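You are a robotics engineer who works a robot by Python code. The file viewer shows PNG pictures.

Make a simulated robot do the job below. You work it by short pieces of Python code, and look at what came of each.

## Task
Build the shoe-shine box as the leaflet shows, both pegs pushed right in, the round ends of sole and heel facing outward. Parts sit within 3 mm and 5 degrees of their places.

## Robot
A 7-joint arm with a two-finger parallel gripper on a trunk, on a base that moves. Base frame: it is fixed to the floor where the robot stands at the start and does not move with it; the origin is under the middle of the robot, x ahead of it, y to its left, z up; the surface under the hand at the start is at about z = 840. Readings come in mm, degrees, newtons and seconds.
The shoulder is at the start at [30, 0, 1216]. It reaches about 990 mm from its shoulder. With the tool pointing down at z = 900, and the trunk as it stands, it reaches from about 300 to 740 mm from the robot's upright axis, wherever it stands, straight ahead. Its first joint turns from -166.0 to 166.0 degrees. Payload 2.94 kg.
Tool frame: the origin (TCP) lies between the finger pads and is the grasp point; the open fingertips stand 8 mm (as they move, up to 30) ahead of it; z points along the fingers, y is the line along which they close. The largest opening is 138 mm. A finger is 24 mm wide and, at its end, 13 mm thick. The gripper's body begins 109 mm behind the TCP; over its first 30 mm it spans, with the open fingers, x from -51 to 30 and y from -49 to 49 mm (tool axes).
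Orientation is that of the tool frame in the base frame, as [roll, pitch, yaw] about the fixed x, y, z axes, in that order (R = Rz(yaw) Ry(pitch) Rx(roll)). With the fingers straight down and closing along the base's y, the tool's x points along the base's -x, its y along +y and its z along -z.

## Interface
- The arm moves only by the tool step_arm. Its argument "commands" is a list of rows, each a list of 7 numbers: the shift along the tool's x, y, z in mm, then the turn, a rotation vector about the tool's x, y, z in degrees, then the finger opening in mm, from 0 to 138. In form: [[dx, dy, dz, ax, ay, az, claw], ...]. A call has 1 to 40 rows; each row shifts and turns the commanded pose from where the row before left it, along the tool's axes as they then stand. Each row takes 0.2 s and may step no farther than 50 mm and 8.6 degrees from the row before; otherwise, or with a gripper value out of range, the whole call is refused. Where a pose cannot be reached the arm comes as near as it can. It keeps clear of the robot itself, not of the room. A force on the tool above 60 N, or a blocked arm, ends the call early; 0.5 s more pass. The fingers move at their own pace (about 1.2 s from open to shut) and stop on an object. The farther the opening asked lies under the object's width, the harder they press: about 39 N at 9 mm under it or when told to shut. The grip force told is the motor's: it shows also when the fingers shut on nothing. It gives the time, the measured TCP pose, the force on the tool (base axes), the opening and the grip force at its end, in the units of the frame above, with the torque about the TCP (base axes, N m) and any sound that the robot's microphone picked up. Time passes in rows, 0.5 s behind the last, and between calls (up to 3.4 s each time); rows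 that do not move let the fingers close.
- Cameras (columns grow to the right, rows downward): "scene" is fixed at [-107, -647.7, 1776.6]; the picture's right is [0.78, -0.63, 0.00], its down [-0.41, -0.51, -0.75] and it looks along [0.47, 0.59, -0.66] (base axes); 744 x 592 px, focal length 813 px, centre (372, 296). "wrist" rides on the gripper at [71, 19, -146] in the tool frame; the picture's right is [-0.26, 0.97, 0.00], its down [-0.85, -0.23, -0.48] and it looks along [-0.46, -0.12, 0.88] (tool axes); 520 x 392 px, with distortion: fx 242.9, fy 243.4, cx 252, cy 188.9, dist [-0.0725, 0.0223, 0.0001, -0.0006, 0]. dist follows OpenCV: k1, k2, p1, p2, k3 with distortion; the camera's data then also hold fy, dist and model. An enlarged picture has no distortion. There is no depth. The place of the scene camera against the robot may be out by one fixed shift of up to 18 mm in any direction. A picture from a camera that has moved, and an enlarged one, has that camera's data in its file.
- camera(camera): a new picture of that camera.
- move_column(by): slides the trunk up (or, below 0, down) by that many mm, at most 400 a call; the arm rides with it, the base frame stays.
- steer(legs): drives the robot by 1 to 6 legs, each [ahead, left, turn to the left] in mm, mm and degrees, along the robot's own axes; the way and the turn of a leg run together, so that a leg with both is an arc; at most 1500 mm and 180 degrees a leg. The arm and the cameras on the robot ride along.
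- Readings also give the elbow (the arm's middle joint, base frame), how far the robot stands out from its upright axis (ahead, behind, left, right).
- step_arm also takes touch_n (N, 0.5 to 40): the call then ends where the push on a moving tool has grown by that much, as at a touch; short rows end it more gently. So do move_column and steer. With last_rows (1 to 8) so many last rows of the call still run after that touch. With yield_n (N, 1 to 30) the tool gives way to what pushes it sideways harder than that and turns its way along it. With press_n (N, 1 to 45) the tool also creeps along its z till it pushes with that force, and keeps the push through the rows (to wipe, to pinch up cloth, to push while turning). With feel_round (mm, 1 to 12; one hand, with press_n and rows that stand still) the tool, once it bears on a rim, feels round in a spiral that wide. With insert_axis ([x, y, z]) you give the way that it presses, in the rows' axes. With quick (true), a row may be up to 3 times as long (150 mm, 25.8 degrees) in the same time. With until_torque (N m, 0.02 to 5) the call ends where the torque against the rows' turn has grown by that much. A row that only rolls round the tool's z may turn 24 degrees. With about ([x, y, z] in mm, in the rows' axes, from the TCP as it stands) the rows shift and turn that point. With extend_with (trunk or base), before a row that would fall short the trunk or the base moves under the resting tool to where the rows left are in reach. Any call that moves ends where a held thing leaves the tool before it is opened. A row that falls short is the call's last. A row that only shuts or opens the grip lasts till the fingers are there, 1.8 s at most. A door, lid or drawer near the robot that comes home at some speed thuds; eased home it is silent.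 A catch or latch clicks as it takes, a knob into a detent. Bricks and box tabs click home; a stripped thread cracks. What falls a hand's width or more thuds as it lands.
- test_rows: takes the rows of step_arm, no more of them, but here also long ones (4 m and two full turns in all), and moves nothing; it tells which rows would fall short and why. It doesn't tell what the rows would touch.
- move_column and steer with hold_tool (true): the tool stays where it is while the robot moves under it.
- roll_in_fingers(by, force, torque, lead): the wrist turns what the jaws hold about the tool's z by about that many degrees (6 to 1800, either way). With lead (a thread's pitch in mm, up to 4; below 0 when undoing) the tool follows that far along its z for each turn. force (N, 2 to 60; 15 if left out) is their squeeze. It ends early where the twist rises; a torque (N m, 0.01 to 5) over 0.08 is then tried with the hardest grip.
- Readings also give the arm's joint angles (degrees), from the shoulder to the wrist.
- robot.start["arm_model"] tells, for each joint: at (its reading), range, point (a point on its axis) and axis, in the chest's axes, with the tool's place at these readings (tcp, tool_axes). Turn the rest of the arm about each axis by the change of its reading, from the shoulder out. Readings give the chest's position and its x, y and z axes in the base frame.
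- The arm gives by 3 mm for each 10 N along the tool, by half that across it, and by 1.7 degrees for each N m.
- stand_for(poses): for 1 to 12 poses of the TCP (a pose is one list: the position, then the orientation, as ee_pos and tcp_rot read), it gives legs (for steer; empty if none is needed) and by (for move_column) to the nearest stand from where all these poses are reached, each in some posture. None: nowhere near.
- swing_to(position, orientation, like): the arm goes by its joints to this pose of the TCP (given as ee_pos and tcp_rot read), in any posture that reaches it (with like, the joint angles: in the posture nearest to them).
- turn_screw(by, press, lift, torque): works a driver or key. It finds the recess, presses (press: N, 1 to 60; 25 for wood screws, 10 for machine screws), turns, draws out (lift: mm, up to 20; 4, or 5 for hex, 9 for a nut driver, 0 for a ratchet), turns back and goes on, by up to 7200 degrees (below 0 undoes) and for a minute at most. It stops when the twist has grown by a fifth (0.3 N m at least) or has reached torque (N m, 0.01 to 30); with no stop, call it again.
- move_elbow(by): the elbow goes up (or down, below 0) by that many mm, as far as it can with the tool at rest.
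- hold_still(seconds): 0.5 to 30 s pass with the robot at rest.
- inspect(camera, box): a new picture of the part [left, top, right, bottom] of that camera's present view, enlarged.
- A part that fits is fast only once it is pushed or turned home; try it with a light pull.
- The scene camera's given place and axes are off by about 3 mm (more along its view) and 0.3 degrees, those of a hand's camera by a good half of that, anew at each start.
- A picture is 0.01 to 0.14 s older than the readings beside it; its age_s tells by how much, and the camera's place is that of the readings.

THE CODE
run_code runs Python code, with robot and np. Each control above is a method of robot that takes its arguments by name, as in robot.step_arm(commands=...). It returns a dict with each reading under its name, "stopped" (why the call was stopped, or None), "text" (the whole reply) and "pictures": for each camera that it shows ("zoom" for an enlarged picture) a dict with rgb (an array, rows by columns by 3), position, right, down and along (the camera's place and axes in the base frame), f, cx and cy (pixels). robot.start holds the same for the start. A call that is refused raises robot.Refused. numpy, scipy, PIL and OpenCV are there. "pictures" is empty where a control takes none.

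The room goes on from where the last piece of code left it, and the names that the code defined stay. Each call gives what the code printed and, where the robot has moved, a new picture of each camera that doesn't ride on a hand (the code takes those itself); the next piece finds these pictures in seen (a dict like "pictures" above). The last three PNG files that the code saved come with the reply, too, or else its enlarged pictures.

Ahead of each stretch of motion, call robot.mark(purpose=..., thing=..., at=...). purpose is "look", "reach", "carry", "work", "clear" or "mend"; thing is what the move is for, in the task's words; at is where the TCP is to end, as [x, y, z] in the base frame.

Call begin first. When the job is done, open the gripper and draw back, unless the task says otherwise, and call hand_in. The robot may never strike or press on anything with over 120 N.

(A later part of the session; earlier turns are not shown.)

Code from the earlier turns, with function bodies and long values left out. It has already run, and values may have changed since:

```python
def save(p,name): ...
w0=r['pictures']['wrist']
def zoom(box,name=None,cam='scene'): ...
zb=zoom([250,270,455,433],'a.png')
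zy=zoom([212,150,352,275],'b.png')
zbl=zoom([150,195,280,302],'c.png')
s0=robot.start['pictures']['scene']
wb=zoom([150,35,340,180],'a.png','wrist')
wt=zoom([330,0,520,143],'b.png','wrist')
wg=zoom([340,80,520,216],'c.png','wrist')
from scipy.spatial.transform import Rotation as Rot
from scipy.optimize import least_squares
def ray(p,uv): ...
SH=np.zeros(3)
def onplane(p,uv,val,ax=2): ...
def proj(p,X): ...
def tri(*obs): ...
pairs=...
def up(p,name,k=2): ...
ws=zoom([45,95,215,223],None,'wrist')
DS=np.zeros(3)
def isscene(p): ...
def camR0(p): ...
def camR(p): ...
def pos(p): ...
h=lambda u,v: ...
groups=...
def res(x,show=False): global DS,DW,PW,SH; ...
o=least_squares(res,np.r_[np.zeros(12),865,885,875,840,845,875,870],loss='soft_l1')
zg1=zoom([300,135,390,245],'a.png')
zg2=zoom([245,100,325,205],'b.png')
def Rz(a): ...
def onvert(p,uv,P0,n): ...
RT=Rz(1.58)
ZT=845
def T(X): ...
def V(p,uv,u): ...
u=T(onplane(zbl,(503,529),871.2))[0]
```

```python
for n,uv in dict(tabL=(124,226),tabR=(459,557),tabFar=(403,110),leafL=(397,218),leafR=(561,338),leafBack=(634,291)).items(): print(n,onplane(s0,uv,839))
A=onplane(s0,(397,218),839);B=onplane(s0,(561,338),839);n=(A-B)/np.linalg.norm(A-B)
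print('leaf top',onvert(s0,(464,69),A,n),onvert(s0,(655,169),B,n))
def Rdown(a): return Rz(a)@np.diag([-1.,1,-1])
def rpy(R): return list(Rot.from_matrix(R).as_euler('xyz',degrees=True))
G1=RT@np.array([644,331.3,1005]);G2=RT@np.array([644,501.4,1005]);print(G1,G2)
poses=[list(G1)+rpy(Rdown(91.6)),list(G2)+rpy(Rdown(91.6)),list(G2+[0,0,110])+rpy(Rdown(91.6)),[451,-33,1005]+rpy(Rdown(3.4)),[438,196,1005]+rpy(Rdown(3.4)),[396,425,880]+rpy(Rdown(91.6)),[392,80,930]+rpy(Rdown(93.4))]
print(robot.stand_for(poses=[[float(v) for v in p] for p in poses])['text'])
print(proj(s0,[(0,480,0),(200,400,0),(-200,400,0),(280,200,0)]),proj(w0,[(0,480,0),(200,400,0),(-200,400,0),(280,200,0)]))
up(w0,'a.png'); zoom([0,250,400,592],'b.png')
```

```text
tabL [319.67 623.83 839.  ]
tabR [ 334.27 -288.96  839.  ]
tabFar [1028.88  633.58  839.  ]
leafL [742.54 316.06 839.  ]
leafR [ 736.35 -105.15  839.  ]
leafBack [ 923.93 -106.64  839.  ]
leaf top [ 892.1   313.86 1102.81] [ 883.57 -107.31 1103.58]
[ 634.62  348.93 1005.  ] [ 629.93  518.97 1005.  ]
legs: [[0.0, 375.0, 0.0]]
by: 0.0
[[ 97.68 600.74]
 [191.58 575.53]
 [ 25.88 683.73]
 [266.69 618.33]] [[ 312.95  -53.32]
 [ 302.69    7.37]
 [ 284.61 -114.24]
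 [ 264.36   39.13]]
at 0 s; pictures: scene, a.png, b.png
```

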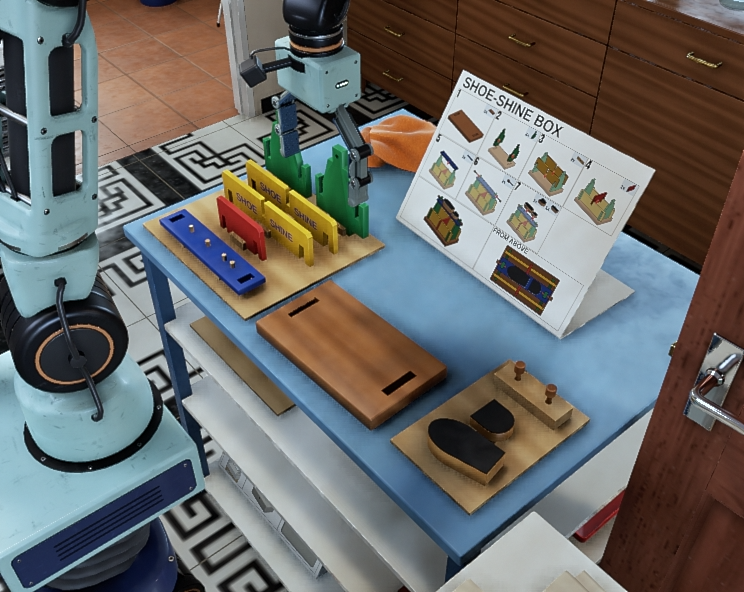

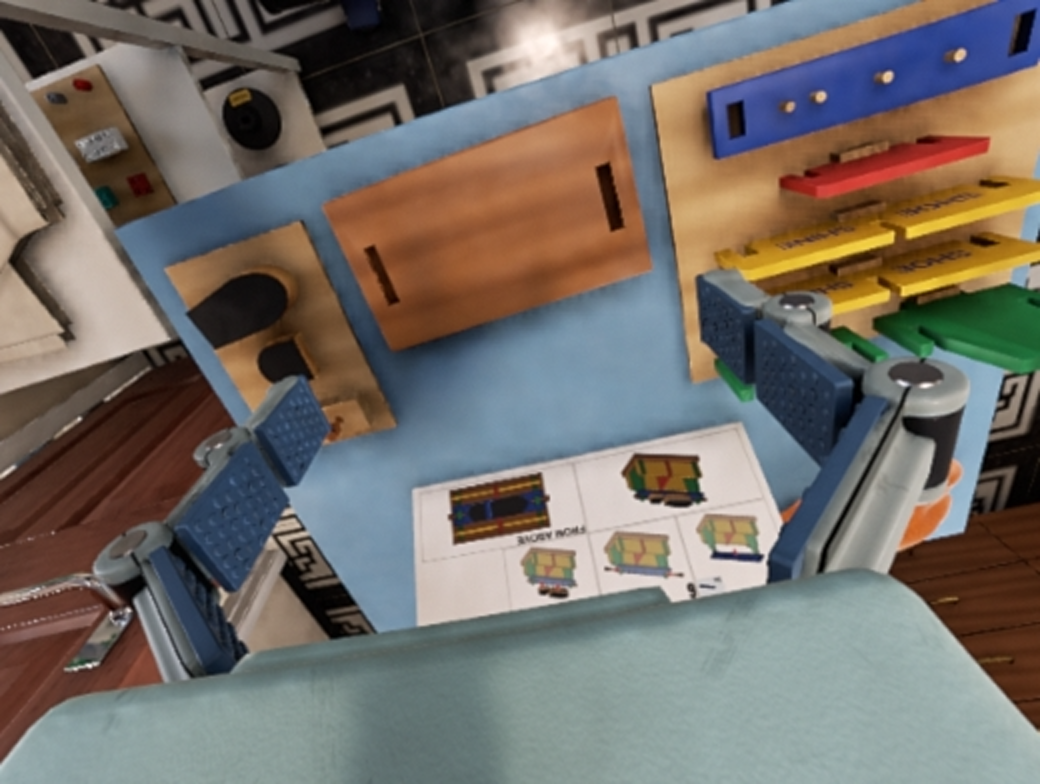

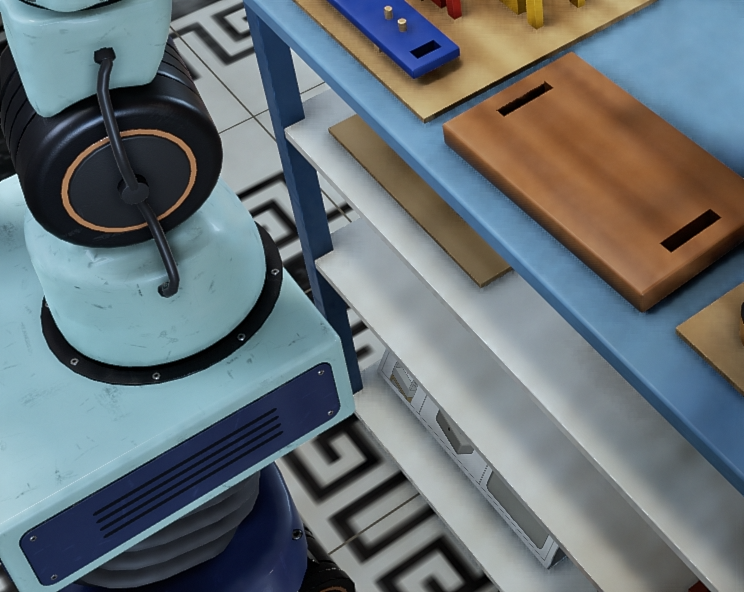

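```python
robot.mark(purpose='reach',thing='green end',at=[421,328,1182])
st=robot.steer(legs=[[0,230,0]]); print(st['text'])
w1=robot.camera(camera='wrist')['pictures']['wrist']; up(w1,'a.png')
print({k:v for k,v in w1.items() if k!='rgb'})
```

```text
time_s: 2.7
ee_pos: [420.6, 328.0, 1183.9]
tcp_rot: [-180.0, 0.0, -180.0]
contact_force: [0.9, -0.2, -1.2]
torque: [0.0, 0.02, -0.03]
finger_gap: 138.2
grip_force: 0.2
joint angles: [9.3, 6.5, 25.2, 108.8, -3.0, 65.4, 17.1]
elbow: [99.0, 235.1, 1567.6]
trunk travel left (down, up): [-436.0, 18.0]
robot x, y, heading: [-2.3, 228.8, -0.3]
stands out: [472.0, 283.0, 283.0, 283.0]
chest position: [-0.3, 230.1, 1214.7]
chest axes: [[1.0, 0.0, 0.0], [0.0, 1.0, 0.0003], [0.0, -0.0003, 1.0]]
{'position': array([ 349.9,  346.4, 1328.6]), 'right': array([ 0.26,  0.96, -0.  ]), 'down': array([ 0.85, -0.23,  0.48]), 'along': array([ 0.46, -0.13, -0.88]), 'f': 242.9, 'cx': 252.0, 'cy': 188.9, 'fy': 243.4, 'dist': array([-0.07,  0.02,  0.  , -0.  ,  0.  ]), 'model': 'radial', 'age_s': 0.041}
at 3 s; pictures: scene, a.png
```

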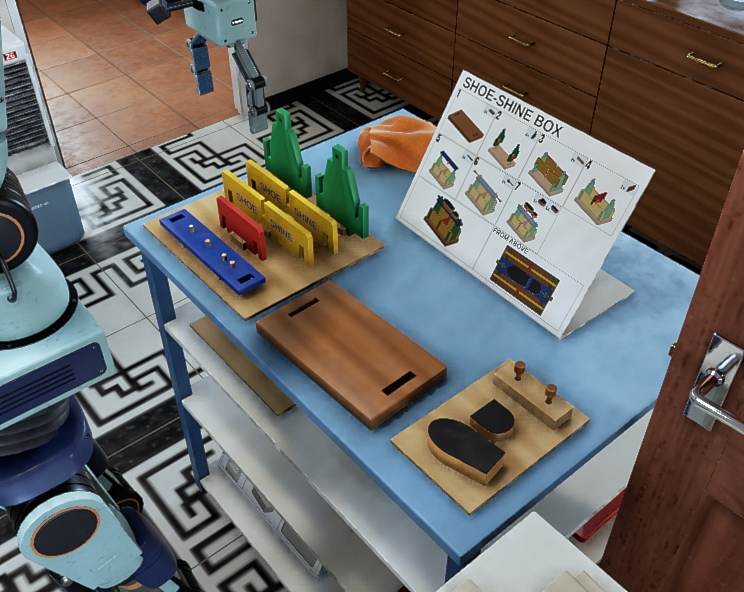

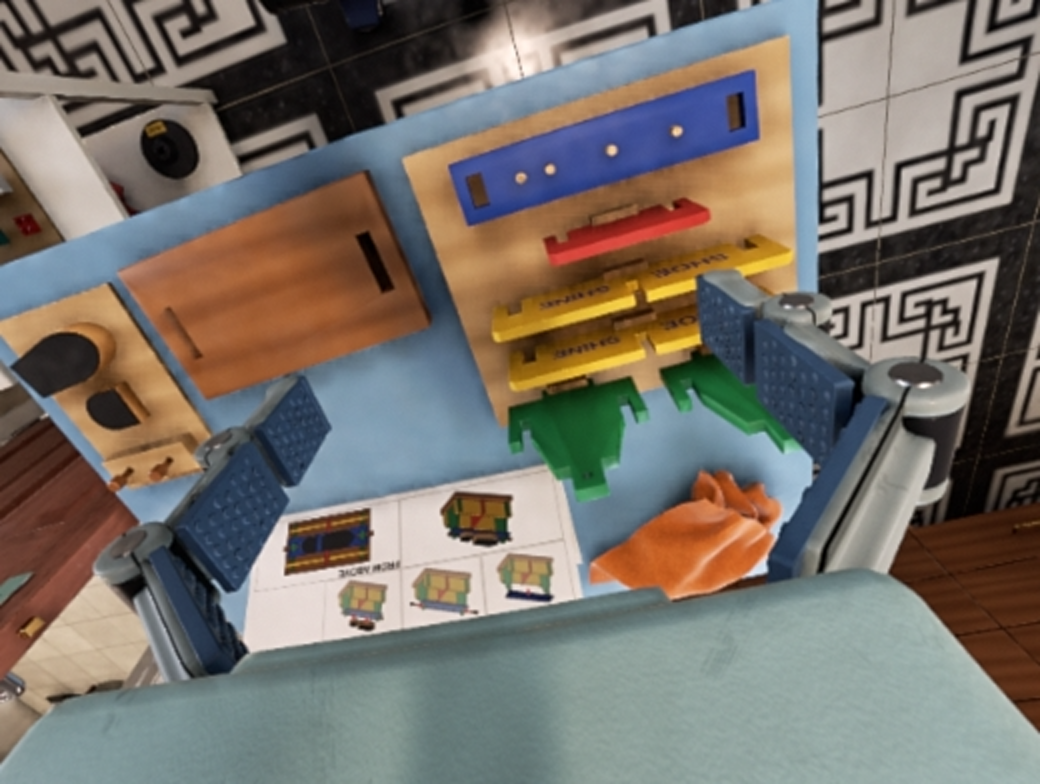

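```python
src=r'''
import numpy as np, cv2
from PIL import Image
from scipy.spatial.transform import Rotation as Rot
from scipy.optimize import least_squares
from scipy.ndimage import map_coordinates, gaussian_filter1d
def Rz(a): return Rot.from_euler('z',a,degrees=True).as_matrix()
def RV(v): return cv2.Rodrigues(np.radians(np.array(v,float)))[0]
def rect(cx,cy,w,h): return [(cx-w/2,cy-h/2),(cx+w/2,cy-h/2),(cx+w/2,cy+h/2),(cx-w/2,cy+h/2)]
def circ(cx,cy,r,n=16): return [(cx+r*np.cos(a),cy+r*np.sin(a)) for a in np.arange(n)*2*np.pi/n]
def mir(h): return h+[(-a,b) for a,b in h[::-1]]
UP=np.array([[0,0,1.],[1,0,0],[0,1,0]]); FL=np.eye(3)
# prism=(loops, lo, hi, M); outer loop CCW, holes CW
def shape(kind,s):
    if kind=='base':
        w,l,t,sy,sw,sl=s
        return [([rect(0,0,w,l),rect(0,sy,sw,sl)[::-1],rect(0,-sy,sw,sl)[::-1]],-t,0,FL)]
    if kind=='green':
        t,tw,tl,w,ph,no,nb,ni,sl,sw,sh,uw,uh,hz,hr=s
        return [([mir([(tw,-tl),(tw,0),(w,0),(w,ph),(no,ph),(no,nb),(ni,nb),(ni,sl),(sw,sh),(uw,sh),(uw,uh)]),circ(0,hz,hr)[::-1]],-t/2,t/2,UP)]
    if kind=='yellow':
        t,ni,nd,no,w,h,c,sw,sb=s
        return [([mir([(ni,0),(ni,nd),(no,nd),(no,0),(w,0),(w,h-c),(w-c,h),(sw,h),(sw,sb)])],-t/2,t/2,UP)]
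    if kind=='red':
        t,ni,nd,no,w,h,c=s
        return [([mir([(ni,0),(ni,nd),(no,nd),(no,0),(w,0),(w,h-c),(w-c,h)])],-t/2,t/2,UP)]
    if kind=='blue':
        w,l,t,sy,sw,sl,p1,p2,p3,p4,pr,ph=s
        return [([rect(0,0,w,l),rect(0,sy,sw,sl)[::-1],rect(0,-sy,sw,sl)[::-1]],-t,0,FL)]+[([circ(0,p,pr,12)],0,ph,FL) for p in (p1,p2,p3,p4)]
    if kind.startswith('slab'):
        w,l,t=s
        return [([rect(0,0,w,l)],-t,0,FL)]
    if kind=='peg':
        hr,hl,sr,sl=s
        return [([circ(0,0,hr,24)],0,hl,FL),([circ(0,0,sr,24)],-sl,0,FL)]
    return EXTRA[kind](s)
EXTRA={}
def edges(prs,normals=False):
    A=[];B=[];N1=[];N2=[]
    for loops,lo,hi,M in prs:
        for L in loops:
            L=np.array(L,float);L2=np.roll(L,-1,0);n=len(L)
            f=lambda Q,z:np.c_[Q,np.full(n,z)]@M.T
            A+=[f(L,lo),f(L,hi),f(L,lo)];B+=[f(L2,lo),f(L2,hi),f(L,hi)]
            if normals:
                d=L2-L;d/=np.linalg.norm(d,axis=1)[:,None];nn=f(np.c_[d[:,1],-d[:,0]],0);Z=np.zeros((n,2))
                N1+=[nn,nn,nn];N2+=[f(Z,-1),f(Z,1),np.roll(nn,1,0)]
    if normals: return np.vstack(A),np.vstack(B),np.vstack(N1),np.vstack(N2)
    return np.vstack(A),np.vstack(B)
def poseRt(p): return Rz(p[5])@RV([p[3],p[4],0]),np.array(p[:3],float)
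def blocked(X,C,prs):
    out=np.zeros(len(X),bool)
    for loops,lo,hi,M in prs:
        P=X@M;c=C@M;D=c-P;ln=np.linalg.norm(D,axis=1)
        t0=(lo+.02-P[:,2])/D[:,2];t1=(hi-.02-P[:,2])/D[:,2]
        a=np.maximum(np.minimum(t0,t1),0.8/ln);b=np.minimum(np.maximum(t0,t1),1);ok=b>a
        p=(P+a[:,None]*D)[:,:2];q=(P+b[:,None]*D)[:,:2]
        E0=np.vstack([np.array(L,float) for L in loops]);E1=np.vstack([np.roll(np.array(L,float),-1,0) for L in loops])
        e=E1-E0
        cond=((E0[None,:,1]>p[:,None,1])!=(E1[None,:,1]>p[:,None,1]))&(p[:,None,0]<E0[None,:,0]+(p[:,None,1]-E0[None,:,1])*e[None,:,0]/(e[None,:,1]+1e-12))
        ins=cond.sum(1)%2==1
        r=q-p;w=E0[None]-p[:,None];den=r[:,None,0]*e[None,:,1]-r[:,None,1]*e[None,:,0]+1e-12
        tt=(w[...,0]*e[None,:,1]-w[...,1]*e[None,:,0])/den;uu=(w[...,0]*r[:,None,1]-w[...,1]*r[:,None,0])/den
        out|=ok&(ins|((tt>0)&(tt<1)&(uu>0)&(uu<1)).any(1))
    return out
def camR0(p):
    M=np.array([p['right'],p['down'],p['along']],float).T; U,_,V=np.linalg.svd(M); return U@V
class World:
    def __init__(s): s.P={};s.kind={};s.cam={}
    def add(s,name,kind,pose): s.kind[name]=kind;s.P[name]=np.array(pose,float)
    def addcam(s,name,pic,mount=None):
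        s.cam[name]=(camR0(pic),np.array(pic['position'],float),mount);s.P[name]=np.zeros(6)
    def camRt(s,name):
        R,t,m=s.cam[name];c=s.P[name]
        if m: t=t+R@s.P[m][:3];R=R@RV(s.P[m][3:])
        return RV(c[3:])@R,t+c[:3]
    def proj(s,cn,pic,X):
        R,t=s.camRt(cn);c=(np.atleast_2d(X)-t)@R;z=np.maximum(c[:,2],1)
        return np.c_[c[:,0]/z*pic['f']+pic['cx']-.5,c[:,1]/z*pic['f']+pic['cy']-.5]
    def ray(s,cn,pic,uv):
        R,t=s.camRt(cn);d=R@np.array([(uv[0]+.5-pic['cx'])/pic['f'],(uv[1]+.5-pic['cy'])/pic['f'],1]);return t,d/np.linalg.norm(d)
    def hit(s,cn,pic,uv,P0,n=(0,0,1)):
        if np.isscalar(P0): P0=np.array([0,0,P0])
        o,d=s.ray(cn,pic,uv);return o+d*np.dot(P0-o,n)/np.dot(d,n)
    def tri(s,*obs):
        A=np.zeros((3,3));b=np.zeros(3);rr=[s.ray(*o) for o in obs]
        for o,d in rr: M=np.eye(3)-np.outer(d,d);A+=M;b+=M@o
        X=np.linalg.solve(A,b);return X,np.array([np.linalg.norm(np.cross(X-o,d)) for o,d in rr])
    def prs(s,n): return shape(s.kind[n],s.P['_'+s.kind[n]])
    def samples(s,cn,pic,n,step=7,crease=True):
        R,t=poseRt(s.P[n]);C=s.camRt(cn)[1];A,B,N1,N2=edges(s.prs(n),True)
        A=A@R.T+t;B=B@R.T+t;N1=N1@R.T;N2=N2@R.T
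        v=C-(A+B)/2;v/=np.linalg.norm(v,axis=1)[:,None];f1=(N1*v).sum(1);f2=(N2*v).sum(1)
        sil=(f1>0)!=(f2>0);cr=(f1>0)&(f2>0)&((N1*N2).sum(1)<0.5)
        a=s.proj(cn,pic,A);b=s.proj(cn,pic,B);L=np.linalg.norm(b-a,axis=1)
        I=[];Tt=[]
        for i in np.where((sil|(cr&crease))&(L>2.5)&(L<6000))[0]:
            k=max(1,int((L[i]-6)/step));I+=[i]*k;Tt+=list(0.5+(np.arange(k)-(k-1)/2)*step/L[i])
        I=np.array(I,int);Tt=np.array(Tt)
        if len(I)==0: return I,Tt,np.zeros((0,2)),np.zeros((0,2)),np.zeros(0,bool),np.zeros((0,3))
        X=A[I]+(B[I]-A[I])*Tt[:,None];uv=s.proj(cn,pic,X);H,W=pic['rgb'].shape[:2]
        ok=(uv[:,0]>6)&(uv[:,0]<W-7)&(uv[:,1]>6)&(uv[:,1]<H-7)
        I,Tt,X,uv=I[ok],Tt[ok],X[ok],uv[ok];ok=np.ones(len(I),bool)
        if len(I):
            for m in s.kind:
                R2,t2=poseRt(s.P[m]);ok&=~blocked((X-t2)@R2,(C-t2)@R2,s.prs(m))
            for R2,t2,prs in pic.get('occ',[]): ok&=~blocked((X-t2)@R2,(C-t2)@R2,prs)
        I,Tt,uv,X=I[ok],Tt[ok],uv[ok],X[ok];d=(b-a)[I]/L[I][:,None]
        return I,Tt,uv,np.c_[-d[:,1],d[:,0]],sil[I],X
    def measure(s,views,names,rng,thr=3.0,crease=True):
        obs=[]
        for cn,pic in views:
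            if 'fl' not in pic: pic['fl']=cv2.GaussianBlur(pic['rgb'].astype(np.float32),(0,0),0.8)
            im=pic['fl']
            for n in names:
                I,Tt,uv,nr,sil,X=s.samples(cn,pic,n,crease=crease)
                if len(I)==0: continue
                ppm=pic['f']/np.linalg.norm(X-s.camRt(cn)[1],axis=1).mean();r=max(2.5,rng*ppm)
                o=np.arange(-np.ceil(r)-2,np.ceil(r)+2.01,.5);tg=np.c_[nr[:,1],-nr[:,0]];pr=0
                for k in (-2,-1,0,1,2):
                    Q=uv[:,None]+o[None,:,None]*nr[:,None]+k*tg[:,None]
                    pr=pr+np.stack([map_coordinates(im[...,c],[Q[...,1],Q[...,0]],order=1,mode='nearest') for c in range(3)],-1)/5
                g=np.linalg.norm(gaussian_filter1d(pr,1.2,axis=1,order=1),axis=2)*2
                pk=np.zeros_like(g);pk[:,1:-1]=g[:,1:-1]*((g[:,1:-1]>=g[:,:-2])&(g[:,1:-1]>g[:,2:]))
                sc=pk*np.exp(-.5*(o/r)**2*1.5)*(abs(o)<=r);j=np.clip(sc.argmax(1),1,len(o)-2);ii=np.arange(len(j))
                y0,y1,y2=g[ii,j-1],g[ii,j],g[ii,j+1];off=o[j]+.5*np.clip(.5*(y0-y2)/(y0-2*y1+y2-1e-9),-1,1)
                ok=(sc[ii,j]>0)&(y1>thr);w=np.clip(y1/14,0,1)*np.where(sil,1,.5)
                if ok.any(): obs.append((cn,pic,n,I[ok],Tt[ok],(uv+off[:,None]*nr)[ok],nr[ok],w[ok]))
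        return obs
    def resid(s,obs):
        E={};r=[]
        for cn,pic,n,I,Tt,uv,nr,w in obs:
            if n not in E:
                R,t=poseRt(s.P[n]);A,B=edges(s.prs(n));E[n]=(A@R.T+t,B@R.T+t)
            A,B=E[n];r.append(((s.proj(cn,pic,A[I]+(B[I]-A[I])*Tt[:,None])-uv)*nr).sum(1))
        return np.concatenate(r)
    def fit(s,views,names,free,rngs=(3,2,1.2,1),mean=None,extra=None,sig=2.0,crease=True,old=[],quiet=False):
        idx=[(k,i,sg) for k,v in free.items() for i,sg in enumerate(np.broadcast_to(v,s.P[k].shape)) if sg>0]
        mean=mean or {};m=np.array([mean.get(k,s.P[k])[i] for k,i,_ in idx],float);sg=np.array([q[2] for q in idx],float)
        def put(x):
            for (k,i,_),v in zip(idx,x): s.P[k][i]=v
        x=np.array([s.P[k][i] for k,i,_ in idx])
        for rng in rngs:
            new=s.measure(views,names,rng,crease=crease);obs=new+old;w=np.concatenate([o[7] for o in obs]);n=len(w)
            def F(x):
                put(x);return np.r_[s.resid(obs),extra(s) if extra else []]
            r0=F(x);J=np.array([(F(x+np.eye(len(x))[i]*1e-3)-r0)/1e-3 for i in range(len(x))]).T;dx=np.zeros(len(x))
            for c in np.geomspace(max(1.0,rng*2),.8,10):
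                r=r0+J@dx;W=np.r_[w**2/sig**2/(1+(r[:n]/c)**2),np.ones(len(r)-n)]
                H=J.T@(J*W[:,None])+np.diag(1/sg**2);dx=np.linalg.solve(H,-J.T@(W*r0)-(x-m)/sg**2)
            x=x+dx;r=F(x)
        sd=np.sqrt(np.diag(np.linalg.inv(H)));s.sd={k:np.zeros(len(s.P[k])) for k in free}
        for (k,i,_),v in zip(idx,sd): s.sd[k][i]=v
        s.obs=new
        if not quiet:
            print('n',n,'median px',round(float(np.median(abs(r[:n]))),2),'inl',round(float((abs(r[:n])<1.5).mean()),2))
            for k in free: print(' ',k,s.P[k],'+-',s.sd[k])
        return new
    def draw(s,cn,pic,names=None,fn=None,k=None):
        k=k or (2 if pic['rgb'].shape[1]<600 else 1.4)
        im=cv2.resize(pic['rgb'],None,fx=k,fy=k,interpolation=cv2.INTER_CUBIC)
        for n in names or s.kind:
            for p in s.samples(cn,pic,n,step=5)[2]:
                q=((p+.5)*k-.5)*16;cv2.circle(im,(int(q[0]),int(q[1])),14,(255,0,255),-1,cv2.LINE_AA,4)
        if fn: Image.fromarray(im).save(fn)
        return im
'''
exec(src)
W=World()
W.P['_base']=np.array([157,277,24,114.7,60,14.2]);W.P['_green']=np.array([13,29,18,70,70,57.7,35,46.3,68,20.7,125,13,156,142,4.5])
W.P['_yellow']=np.array([10,107.5,35,122.5,138,70,6,5.7,35]);W.P['_red']=np.array([10,46.3,35,57.7,70,70,6]);W.P['_blue']=np.array([54.5,267,12.5,114.8,28.4,14.2,59.5,4,-49.7,-75.8,4,12.5])
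W.add('base','base',[444.5,81.2,864.7,0,0,3.43])
for n,k,p in [('g1','green',(644,331.3,863.3)),('g2','green',(644,501.3,863.3)),('y1','yellow',(532.2,415.8,845.6)),('y2','yellow',(587.2,415.8,845.6)),('red','red',(477.2,416,845.6)),('blue','blue',(408,414.3,871.2))]:
    W.add(n,k,list(RT@np.array(p))+[0,0,1.58])
W.P['mount']=np.zeros(6)
W.addcam('S',s0);W.P['S']=np.r_[SH,DS]
W.addcam('w0',wb,'mount');W.addcam('w1',w1,'mount')
SV=[('S',zoom(b)) for b in ([250,100,374,199],[270,145,394,244],[210,150,334,249],[230,180,354,279],[150,200,274,299],[245,272,369,371],[330,335,454,434])]
V1=[('w1',zoom(b,None,'wrist')) for b in ([50,78,220,206],[215,20,390,152],[230,85,410,221],[245,150,400,267])]
V0=[('w0',wb),('w0',wt),('w0',ws)]
w1s=zoom([0,135,150,248],None,'wrist')
print([v[1]['position'] for v in V1])
W.draw(*SV[1],fn='a.png');W.draw(*V1[1],fn='b.png');W.draw(*V1[3],fn='c.png')
```

```text
[array([ 349.9,  346.4, 1328.6]), array([ 349.9,  346.4, 1328.6]), array([ 349.9,  346.4, 1328.6]), array([ 349.9,  346.4, 1328.6])]
at 3 s; pictures: a.png, b.png, c.png
```

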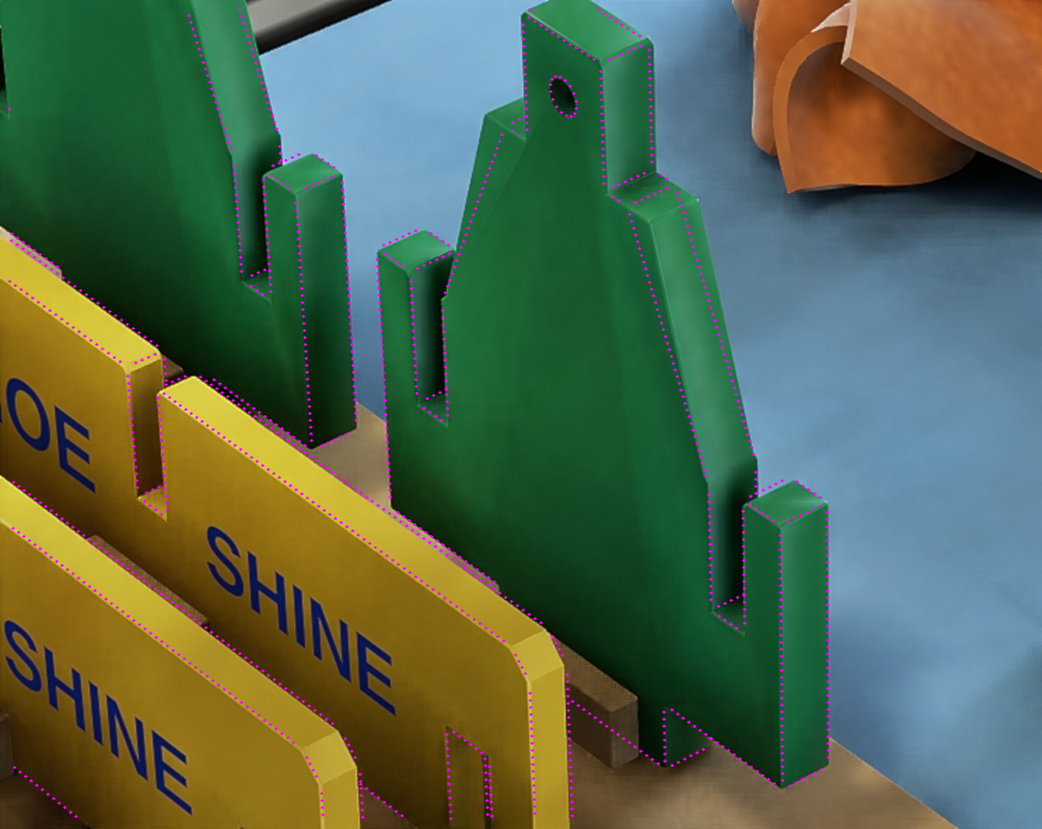

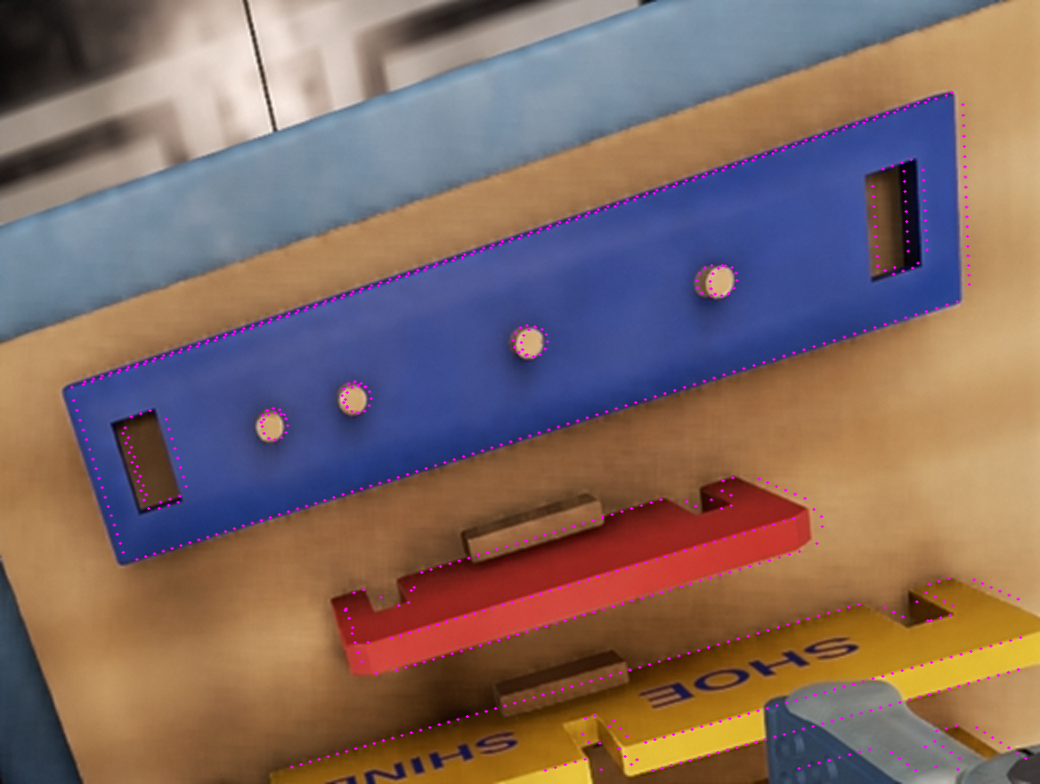

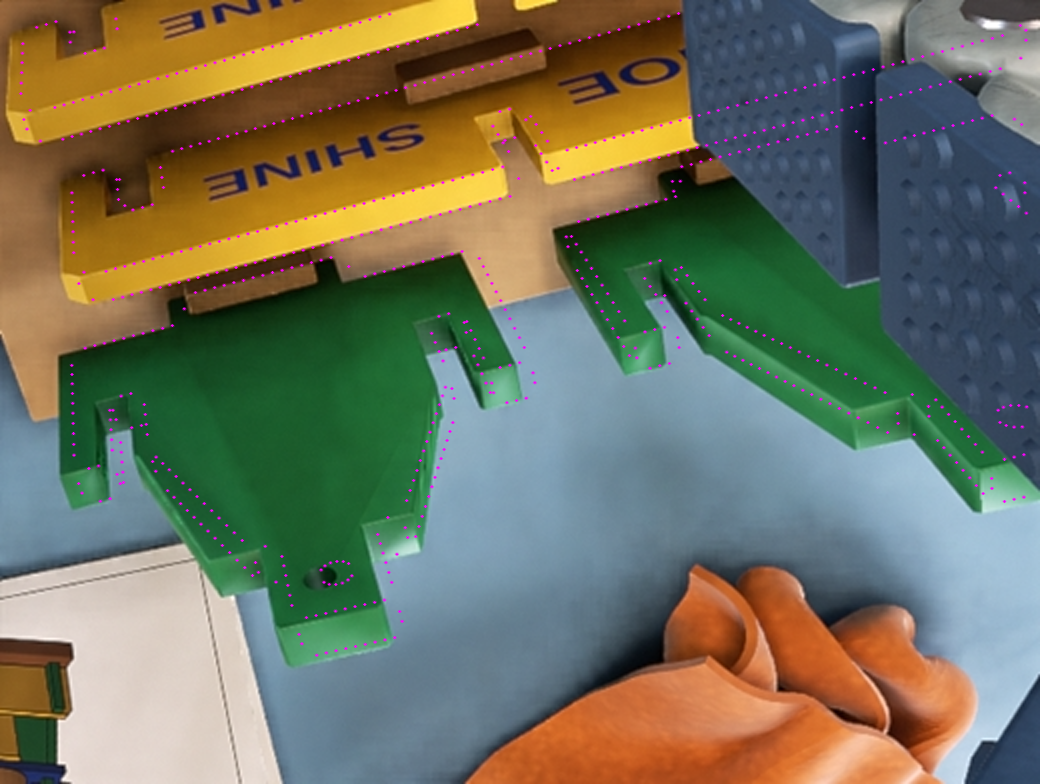

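```python
import time
W.P['_green'][9]=27
def fingers(pic,gap,tip):
    Rm=np.array([[-0.2588,0.9659,0],[-0.8485,-0.2273,-0.478],[-0.4617,-0.1237,0.8784]]).T
    Rt=camR0(pic)@Rm.T;tt=np.array(pic['position'])-Rt@np.array([71,19,-146.])
    pic['occ']=[(Rt,tt,[([rect(0,sg*(gap/2+8),30,20)],-90,tip+2,FL) for sg in (1,-1)]+[([rect(-10,0,84,100)],-150,-107,FL)])]
for _,p in V0+V1: fingers(p,138,8)
names=list(W.kind)
t=time.time()
W.fit(V1,names,{'w1':[3,3,3,.2,.2,.2]},rngs=(5,4,2))
free={n:[5,5,5,0,0,1] for n in names};free.update({'_'+k:1.5 for k in set(W.kind.values())})
CS=[1,1,1,.12,.12,.12]
free.update(S=[10,10,10,.2,.2,.2],w0=CS,w1=CS,mount=[1.2,1.2,1.8,.12,.12,.12])
Z6={k:np.zeros(6) for k in ('S','w0','w1','mount')}
obs0=W.fit(SV+V0+V1,names,free,rngs=(2.5,2,1.5,1,.8),mean=Z6)
print(time.time()-t)
W.draw(*SV[3],fn='a.png');W.draw(*V1[1],fn='b.png');W.draw(*V1[3],fn='c.png')
```

```text
n 1716 median px 0.54 inl 0.82
  w1 [ 1.41  2.87 -1.12  0.02  0.07  0.25] +- [0.61 0.47 0.29 0.05 0.08 0.03]
n 7971 median px 0.24 inl 0.95
  base [445.24  81.49 863.77   0.     0.     3.4 ] +- [1.29 1.23 1.4  0.   0.   0.11]
  g1 [634.71 347.53 865.38   0.     0.     1.48] +- [1.3  1.23 1.41 0.   0.   0.13]
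  g2 [630.15 517.59 865.24   0.     0.     1.51] +- [1.37 1.34 1.43 0.   0.   0.13]
  y1 [520.29 429.1  847.81   0.     0.     1.58] +- [1.26 1.24 1.44 0.   0.   0.11]
  y2 [575.23 430.55 847.88   0.     0.     1.58] +- [1.29 1.26 1.43 0.   0.   0.11]
  red [465.29 427.63 848.11   0.     0.     1.54] +- [1.24 1.23 1.44 0.   0.   0.13]
  blue [397.17 425.86 870.94   0.     0.     1.58] +- [1.25 1.2  1.4  0.   0.   0.11]
  _base [158.87 279.08  23.44 115.12  59.23  12.54] +- [0.36 0.59 0.24 0.25 0.42 0.23]
  _red [ 9.93 46.31 34.85 57.75 69.47 68.74  5.53] +- [0.11 0.28 0.36 0.25 0.23 0.29 0.46]
  _blue [ 55.27 266.78  11.28 114.93  28.4   14.08  60.89   4.94 -48.99 -74.99   3.96  11.64] +- [0.15 0.6  0.19 0.27 0.37 0.27 0.28 0.26 0.26 0.26 0.08 0.23]
  _yellow [ 10.07 107.07  35.24 122.67 137.37  68.93   5.66   5.8   34.19] +- [0.07 0.27 0.27 0.31 0.31 0.23 0.34 0.11 0.38]
  _green [ 13.58  29.45  17.82  69.78  69.25  57.66  34.15  46.46  64.97  27.69 124.46  13.67 156.31 141.42   4.18] +- [0.09 0.45 0.36 0.18 0.22 0.19 0.35 0.17 0.62 0.18 0.33 0.12 0.37 0.42 0.22]
  S [ 6.49 -3.72 -9.06 -0.19  0.06 -0.18] +- [2.44 2.42 2.21 0.04 0.04 0.11]
  w0 [-0.17 -0.79  0.11 -0.06  0.02 -0.01] +- [0.8  0.78 0.71 0.08 0.09 0.08]
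  w1 [ 0.06  1.06 -0.41  0.11 -0.07  0.07] +- [0.78 0.77 0.71 0.08 0.08 0.08]
  mount [ 0.33 -0.43  0.59 -0.04  0.08 -0.03] +- [1.04 1.04 1.4  0.08 0.08 0.09]
7.319174289703369
at 3 s; pictures: a.png, b.png, c.png
```

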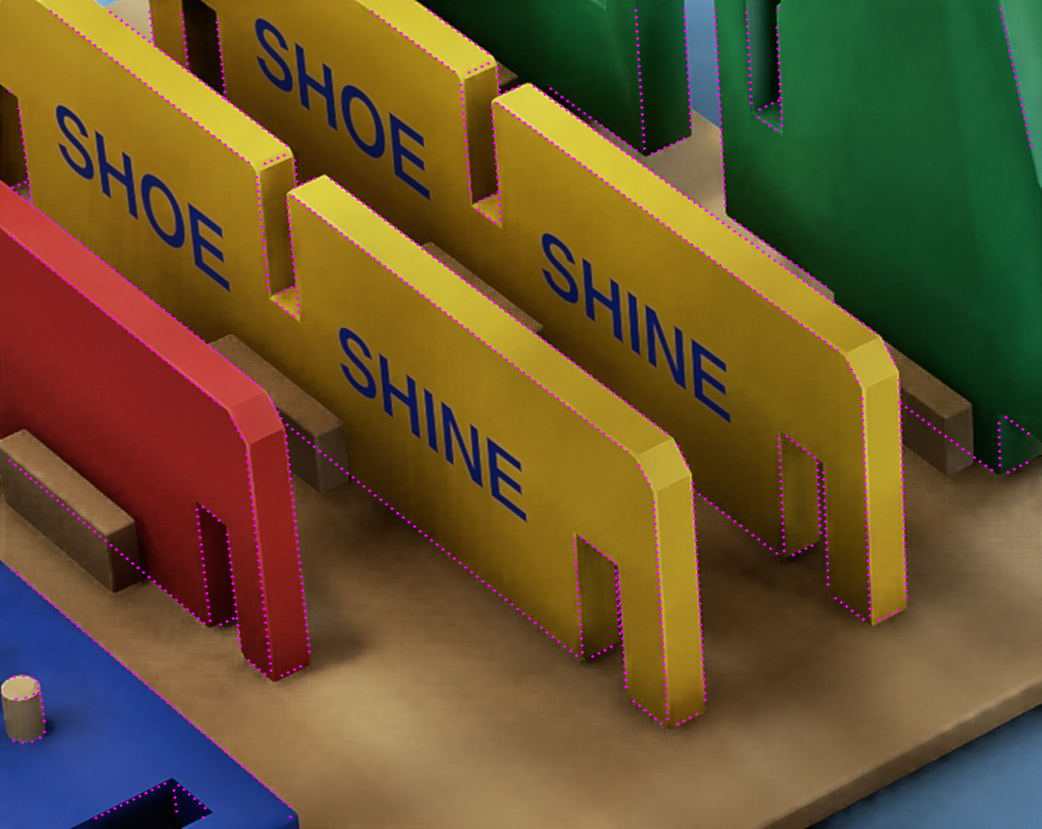

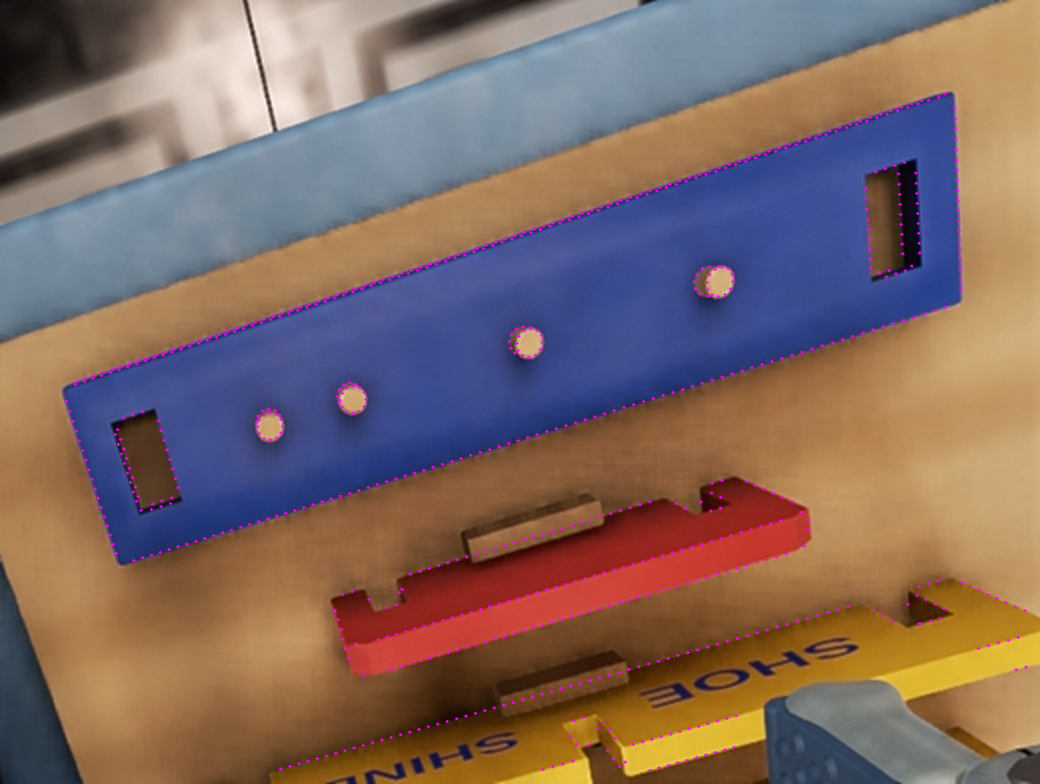

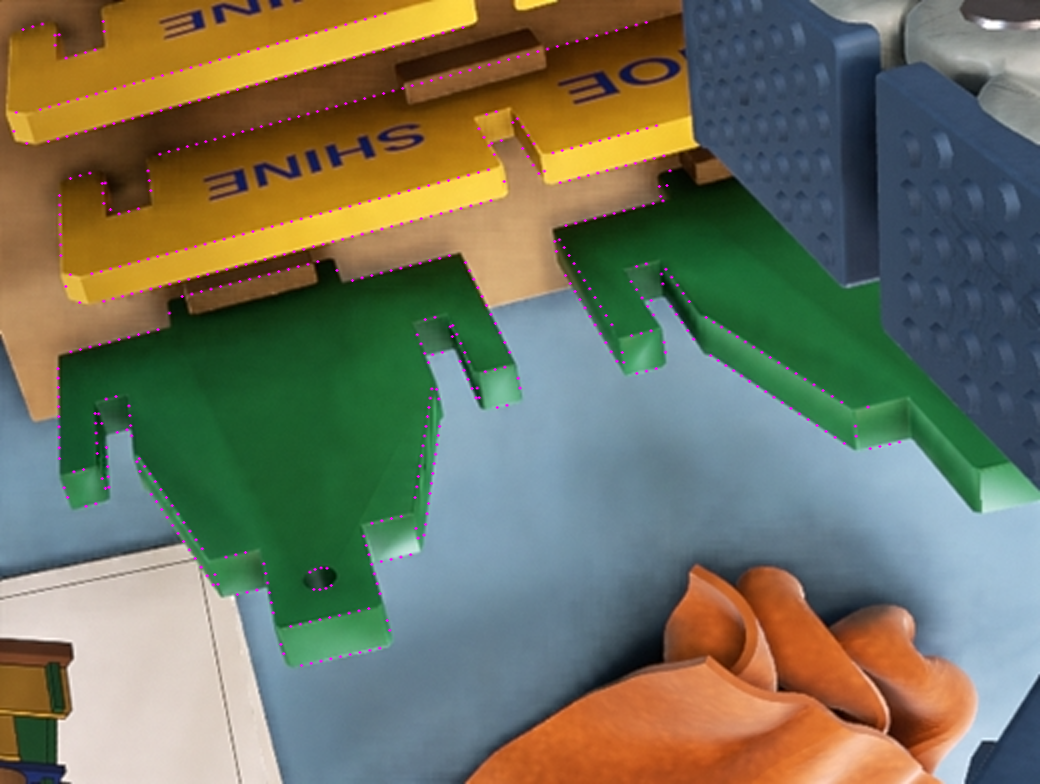

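```python
CMD=dict(p=np.array([420.7,328.5,1182.9]),R=Rdown(0),g=138.)
LOG=[]
def meas(st): return np.array(st['ee_pos'],float),Rot.from_euler('xyz',st['tcp_rot'],degrees=True).as_matrix()
def rv(R): return np.degrees(Rot.from_matrix(R).as_rotvec())
def plan(wps,blend=2.0):
    # wps: (p,R,gap,speed mm/row)
    p,R,g=CMD['p'],CMD['R'],CMD['g'];K=20;P=[p];Q=[Rot.from_matrix(R).as_quat()];G=[g]
    for w in wps:
        p2=np.array(w[0],float);R2=R if w[1] is None else w[1];g2=g if w[2] is None else w[2]
        d=rv(R2@R.T);n=max(1,int(np.ceil(K*max(np.linalg.norm(p2-p)/w[3],np.linalg.norm(d)/8.2,abs(g2-g)/24))))
        for i in range(1,n+1):
            P.append(p+(p2-p)*i/n);q=Rot.from_matrix(RV(d*i/n)@R).as_quat();Q.append(q if q@Q[-1]>0 else -q);G.append(g+(g2-g)*i/n)
        p,R,g=p2,R2,g2
    A=np.c_[P,Q,G];m=max(1,int(blend*K));A=np.vstack([[A[0]]*(m-1),A,[A[-1]]*(m-1)]) if m>1 else A
    A=np.array([np.convolve(A[:,j],np.ones(m)/m,'valid') for j in range(8)]).T
    n=max(1,int(np.ceil((len(A)-1)/K)));ts=np.linspace(0,len(A)-1,n+1)
    A=np.array([np.interp(ts,np.arange(len(A)),A[:,j]) for j in range(8)]).T
    Rs=Rot.from_quat(A[:,3:7]).as_matrix()
    rows=[[float(v) for v in np.r_[Rs[i].T@(A[i+1,:3]-A[i,:3]),rv(Rs[i].T@Rs[i+1]),np.clip(round(A[i+1,7],3),0,138)]] for i in range(n)]
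    return rows,dict(p=p,R=R,g=g),A
def rep(s):
    global st
    st=s;p,R=meas(s);LOG.append((dict(CMD),{k:v for k,v in s.items() if k!='pictures'}))
    print('t',s['time_s'],'pos',p,'err',p-CMD['p'],'rot err',rv(R@CMD['R'].T),'F',s['contact_force'],'T',s['torque'],'gap',s['finger_gap'],s['grip_force'],'stop',s['stopped'],'q',s['joint angles'])
    ex={k:v for k,v in s.items() if k not in robot.start}
    if ex: print('   ',ex)
    return s
def go(wps,blend=2.0,test=True,**kw):
    rows,end,A=plan(wps,blend)
    s=robot.step_arm(commands=rows,**kw)
    if s['stopped']: p,R=meas(s);CMD.update(p=p,R=R,g=end['g']);print('aim was',end['p'])
    else: CMD.update(end)
    return rep(s)
def check(wps,blend=2.0):
    rows,end,A=plan(wps,blend);print(len(rows),'rows:',robot.test_rows(commands=rows)['text'])
def grip(g):
    CMD['g']=g;return rep(robot.step_arm(commands=[[0,0,0,0,0,0,float(g)]]))
def mark(purpose,thing,at): robot.mark(purpose=purpose,thing=thing,at=[float(round(v,1)) for v in at])
gp=np.r_[W.P['g1'][:2],1010]
wps=[(gp+[0,0,75],Rdown(91.5),40,35),(gp+[0,0,52],None,None,20)]
check(wps)
mark('reach','green end',gp)
go(wps); print(st['text'])
w=robot.camera(camera='wrist')['pictures']['wrist']; up(w,'a.png')
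```

```text
15 rows: every row is in reach
t 6.1 pos [ 634.   346.9 1063.2] err [-0.71 -0.63  1.2 ] rot err [-0.01  0.2   0.2 ] F [0.5, -0.3, -0.5] T [0.04, 0.0, 0.02] gap 40.9 0.0 stop None q [6.9, 49.8, 33.4, 67.6, -26.6, 70.1, -65.8]
    {"joints allow a turn about the tool's z of": [270.0, -120.0]}
time_s: 6.1
ee_pos: [634.0, 346.9, 1063.2]
tcp_rot: [179.8, 0.0, -88.3]
contact_force: [0.5, -0.3, -0.5]
torque: [0.04, 0.0, 0.02]
finger_gap: 40.9
grip_force: 0.0
joint angles: [6.9, 49.8, 33.4, 67.6, -26.6, 70.1, -65.8]
elbow: [325.1, 214.2, 1430.0]
joints allow a turn about the tool's z of: [270.0, -120.0]
trunk travel left (down, up): [-436.0, 18.0]
robot x, y, heading: [-2.3, 229.1, -0.3]
stands out: [684.0, 283.0, 283.0, 283.0]
chest position: [-0.4, 230.6, 1214.7]
chest axes: [[1.0, 0.0, 0.0001], [0.0, 1.0, 0.0001], [-0.0001, -0.0001, 1.0]]
at 6 s; pictures: scene, a.png
```

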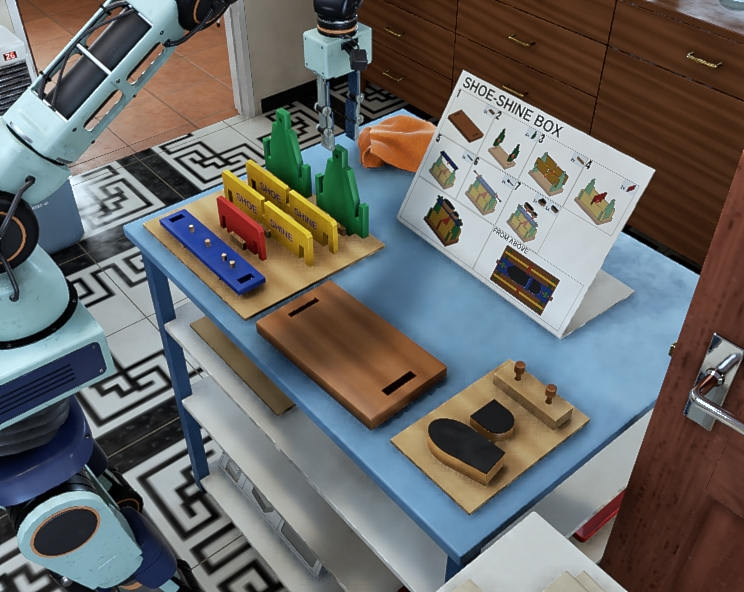

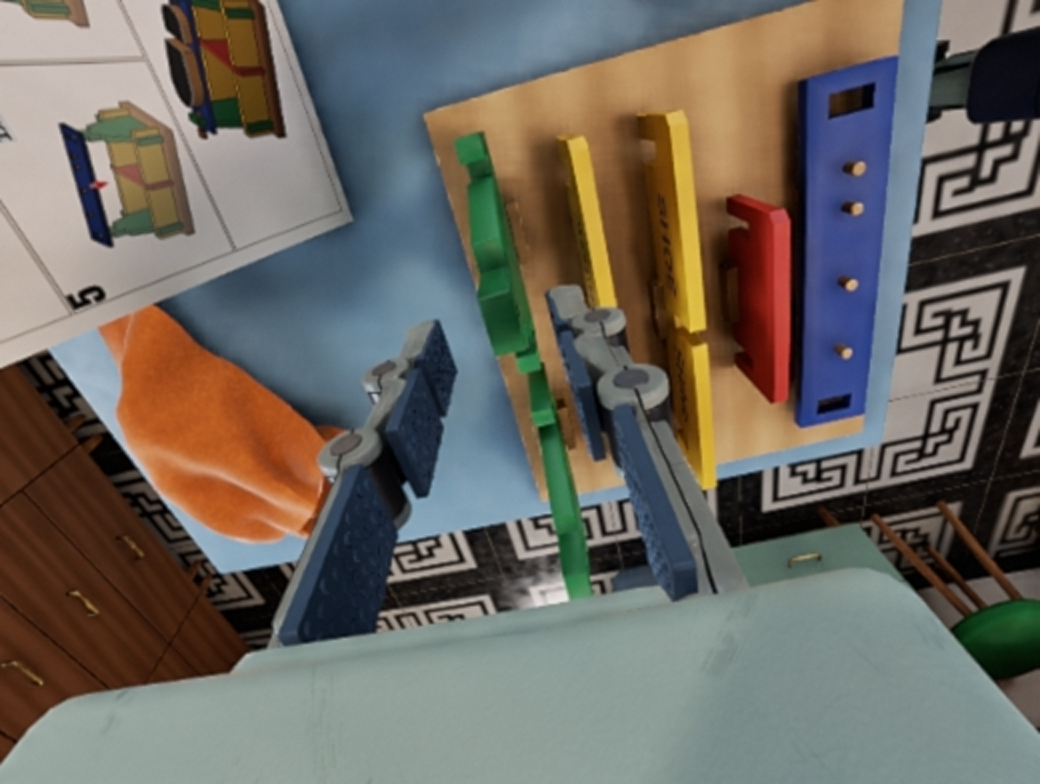

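```python
NW=[2];VS={'w0':V0,'w1':V1};CAMCMD={}
def tipz(g): return float(np.interp(g,[0,40,60,100,138],[30,29,28,21,8]))
def look(boxes):
    cn='w%d'%NW[0];NW[0]+=1
    v=[(cn,zoom(b,None,'wrist')) for b in boxes];W.addcam(cn,v[0][1],'mount');VS[cn]=v;Z6[cn]=np.zeros(6)
    for _,p in v: fingers(p,st['finger_gap'],tipz(st['finger_gap']))
    CAMCMD[cn]=(CMD['p'].copy(),CMD['R'].copy(),meas(st),list(st['joint angles']))
    return cn,v
cn,v=look([[200,40,390,183],[300,20,480,156],[260,110,460,260],[190,135,330,240]])
W.fit(v,names,{cn:[3,3,3,.2,.2,.2]},rngs=(4,2,1))
free[cn]=CS
obs1=W.fit(SV+V0+V1+v,names,free,rngs=(1,.8),mean=Z6)
W.draw(*v[0],fn='a.png');up(v[3][1],'b.png'); zf=zoom([285,80,409,179],'c.png')
```

```text
n 1714 median px 0.34 inl 0.93
  w2 [ 0.49 -2.72  0.02  0.01  0.05 -0.05] +- [0.2  0.28 0.21 0.05 0.04 0.03]
n 9690 median px 0.25 inl 0.93
  base [444.59  82.24 864.46   0.     0.     3.43] +- [0.92 0.94 1.36 0.   0.   0.1 ]
  g1 [633.7  348.18 866.69   0.     0.     1.52] +- [0.83 0.82 1.36 0.   0.   0.12]
  g2 [629.05 518.18 866.59   0.     0.     1.55] +- [0.89 0.91 1.36 0.   0.   0.12]
  y1 [519.43 429.87 848.88   0.     0.     1.59] +- [0.79 0.8  1.36 0.   0.   0.1 ]
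  y2 [574.4  431.42 848.92   0.     0.     1.59] +- [0.82 0.82 1.37 0.   0.   0.11]
  red [464.43 428.34 849.2    0.     0.     1.58] +- [0.79 0.8  1.37 0.   0.   0.11]
  blue [396.39 426.54 871.8    0.     0.     1.59] +- [0.8  0.81 1.34 0.   0.   0.1 ]
  _base [159.08 279.31  23.09 115.15  59.04  12.31] +- [0.35 0.58 0.25 0.25 0.42 0.23]
  _red [ 9.94 46.22 34.76 57.74 69.44 68.59  5.4 ] +- [0.1  0.24 0.36 0.22 0.2  0.28 0.44]
  _blue [ 55.26 267.    11.21 114.99  28.36  14.1   61.07   5.13 -48.88 -74.91   3.96  11.56] +- [0.14 0.57 0.17 0.26 0.32 0.25 0.26 0.21 0.23 0.23 0.07 0.2 ]
  _yellow [ 10.03 107.14  35.16 122.7  137.46  68.83   5.65   5.77  34.1 ] +- [0.06 0.26 0.27 0.29 0.3  0.22 0.33 0.11 0.39]
  _green [ 13.64  29.51  17.8   69.72  69.12  57.67  34.01  46.48  64.29  27.74 124.21  13.66 156.07 141.2    4.19] +- [0.08 0.44 0.37 0.17 0.21 0.18 0.35 0.17 0.63 0.18 0.32 0.1  0.36 0.39 0.2 ]
  S [ 6.09 -3.71 -9.6  -0.15  0.02 -0.13] +- [2.29 2.35 2.09 0.04 0.04 0.1 ]
  w0 [-0.08 -0.56  0.24 -0.08  0.    0.01] +- [0.78 0.76 0.63 0.07 0.09 0.07]
  w1 [ 0.19  1.15 -0.29  0.1  -0.07  0.08] +- [0.76 0.74 0.61 0.07 0.08 0.07]
  mount [ 0.51 -1.1  -0.61 -0.05  0.1  -0.02] +- [0.75 0.83 1.26 0.07 0.07 0.09]
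  w2 [ 0.07 -0.75 -0.15 -0.    0.04 -0.03] +- [0.85 0.86 0.63 0.08 0.07 0.07]
at 6 s; pictures: a.png, b.png, c.png
```

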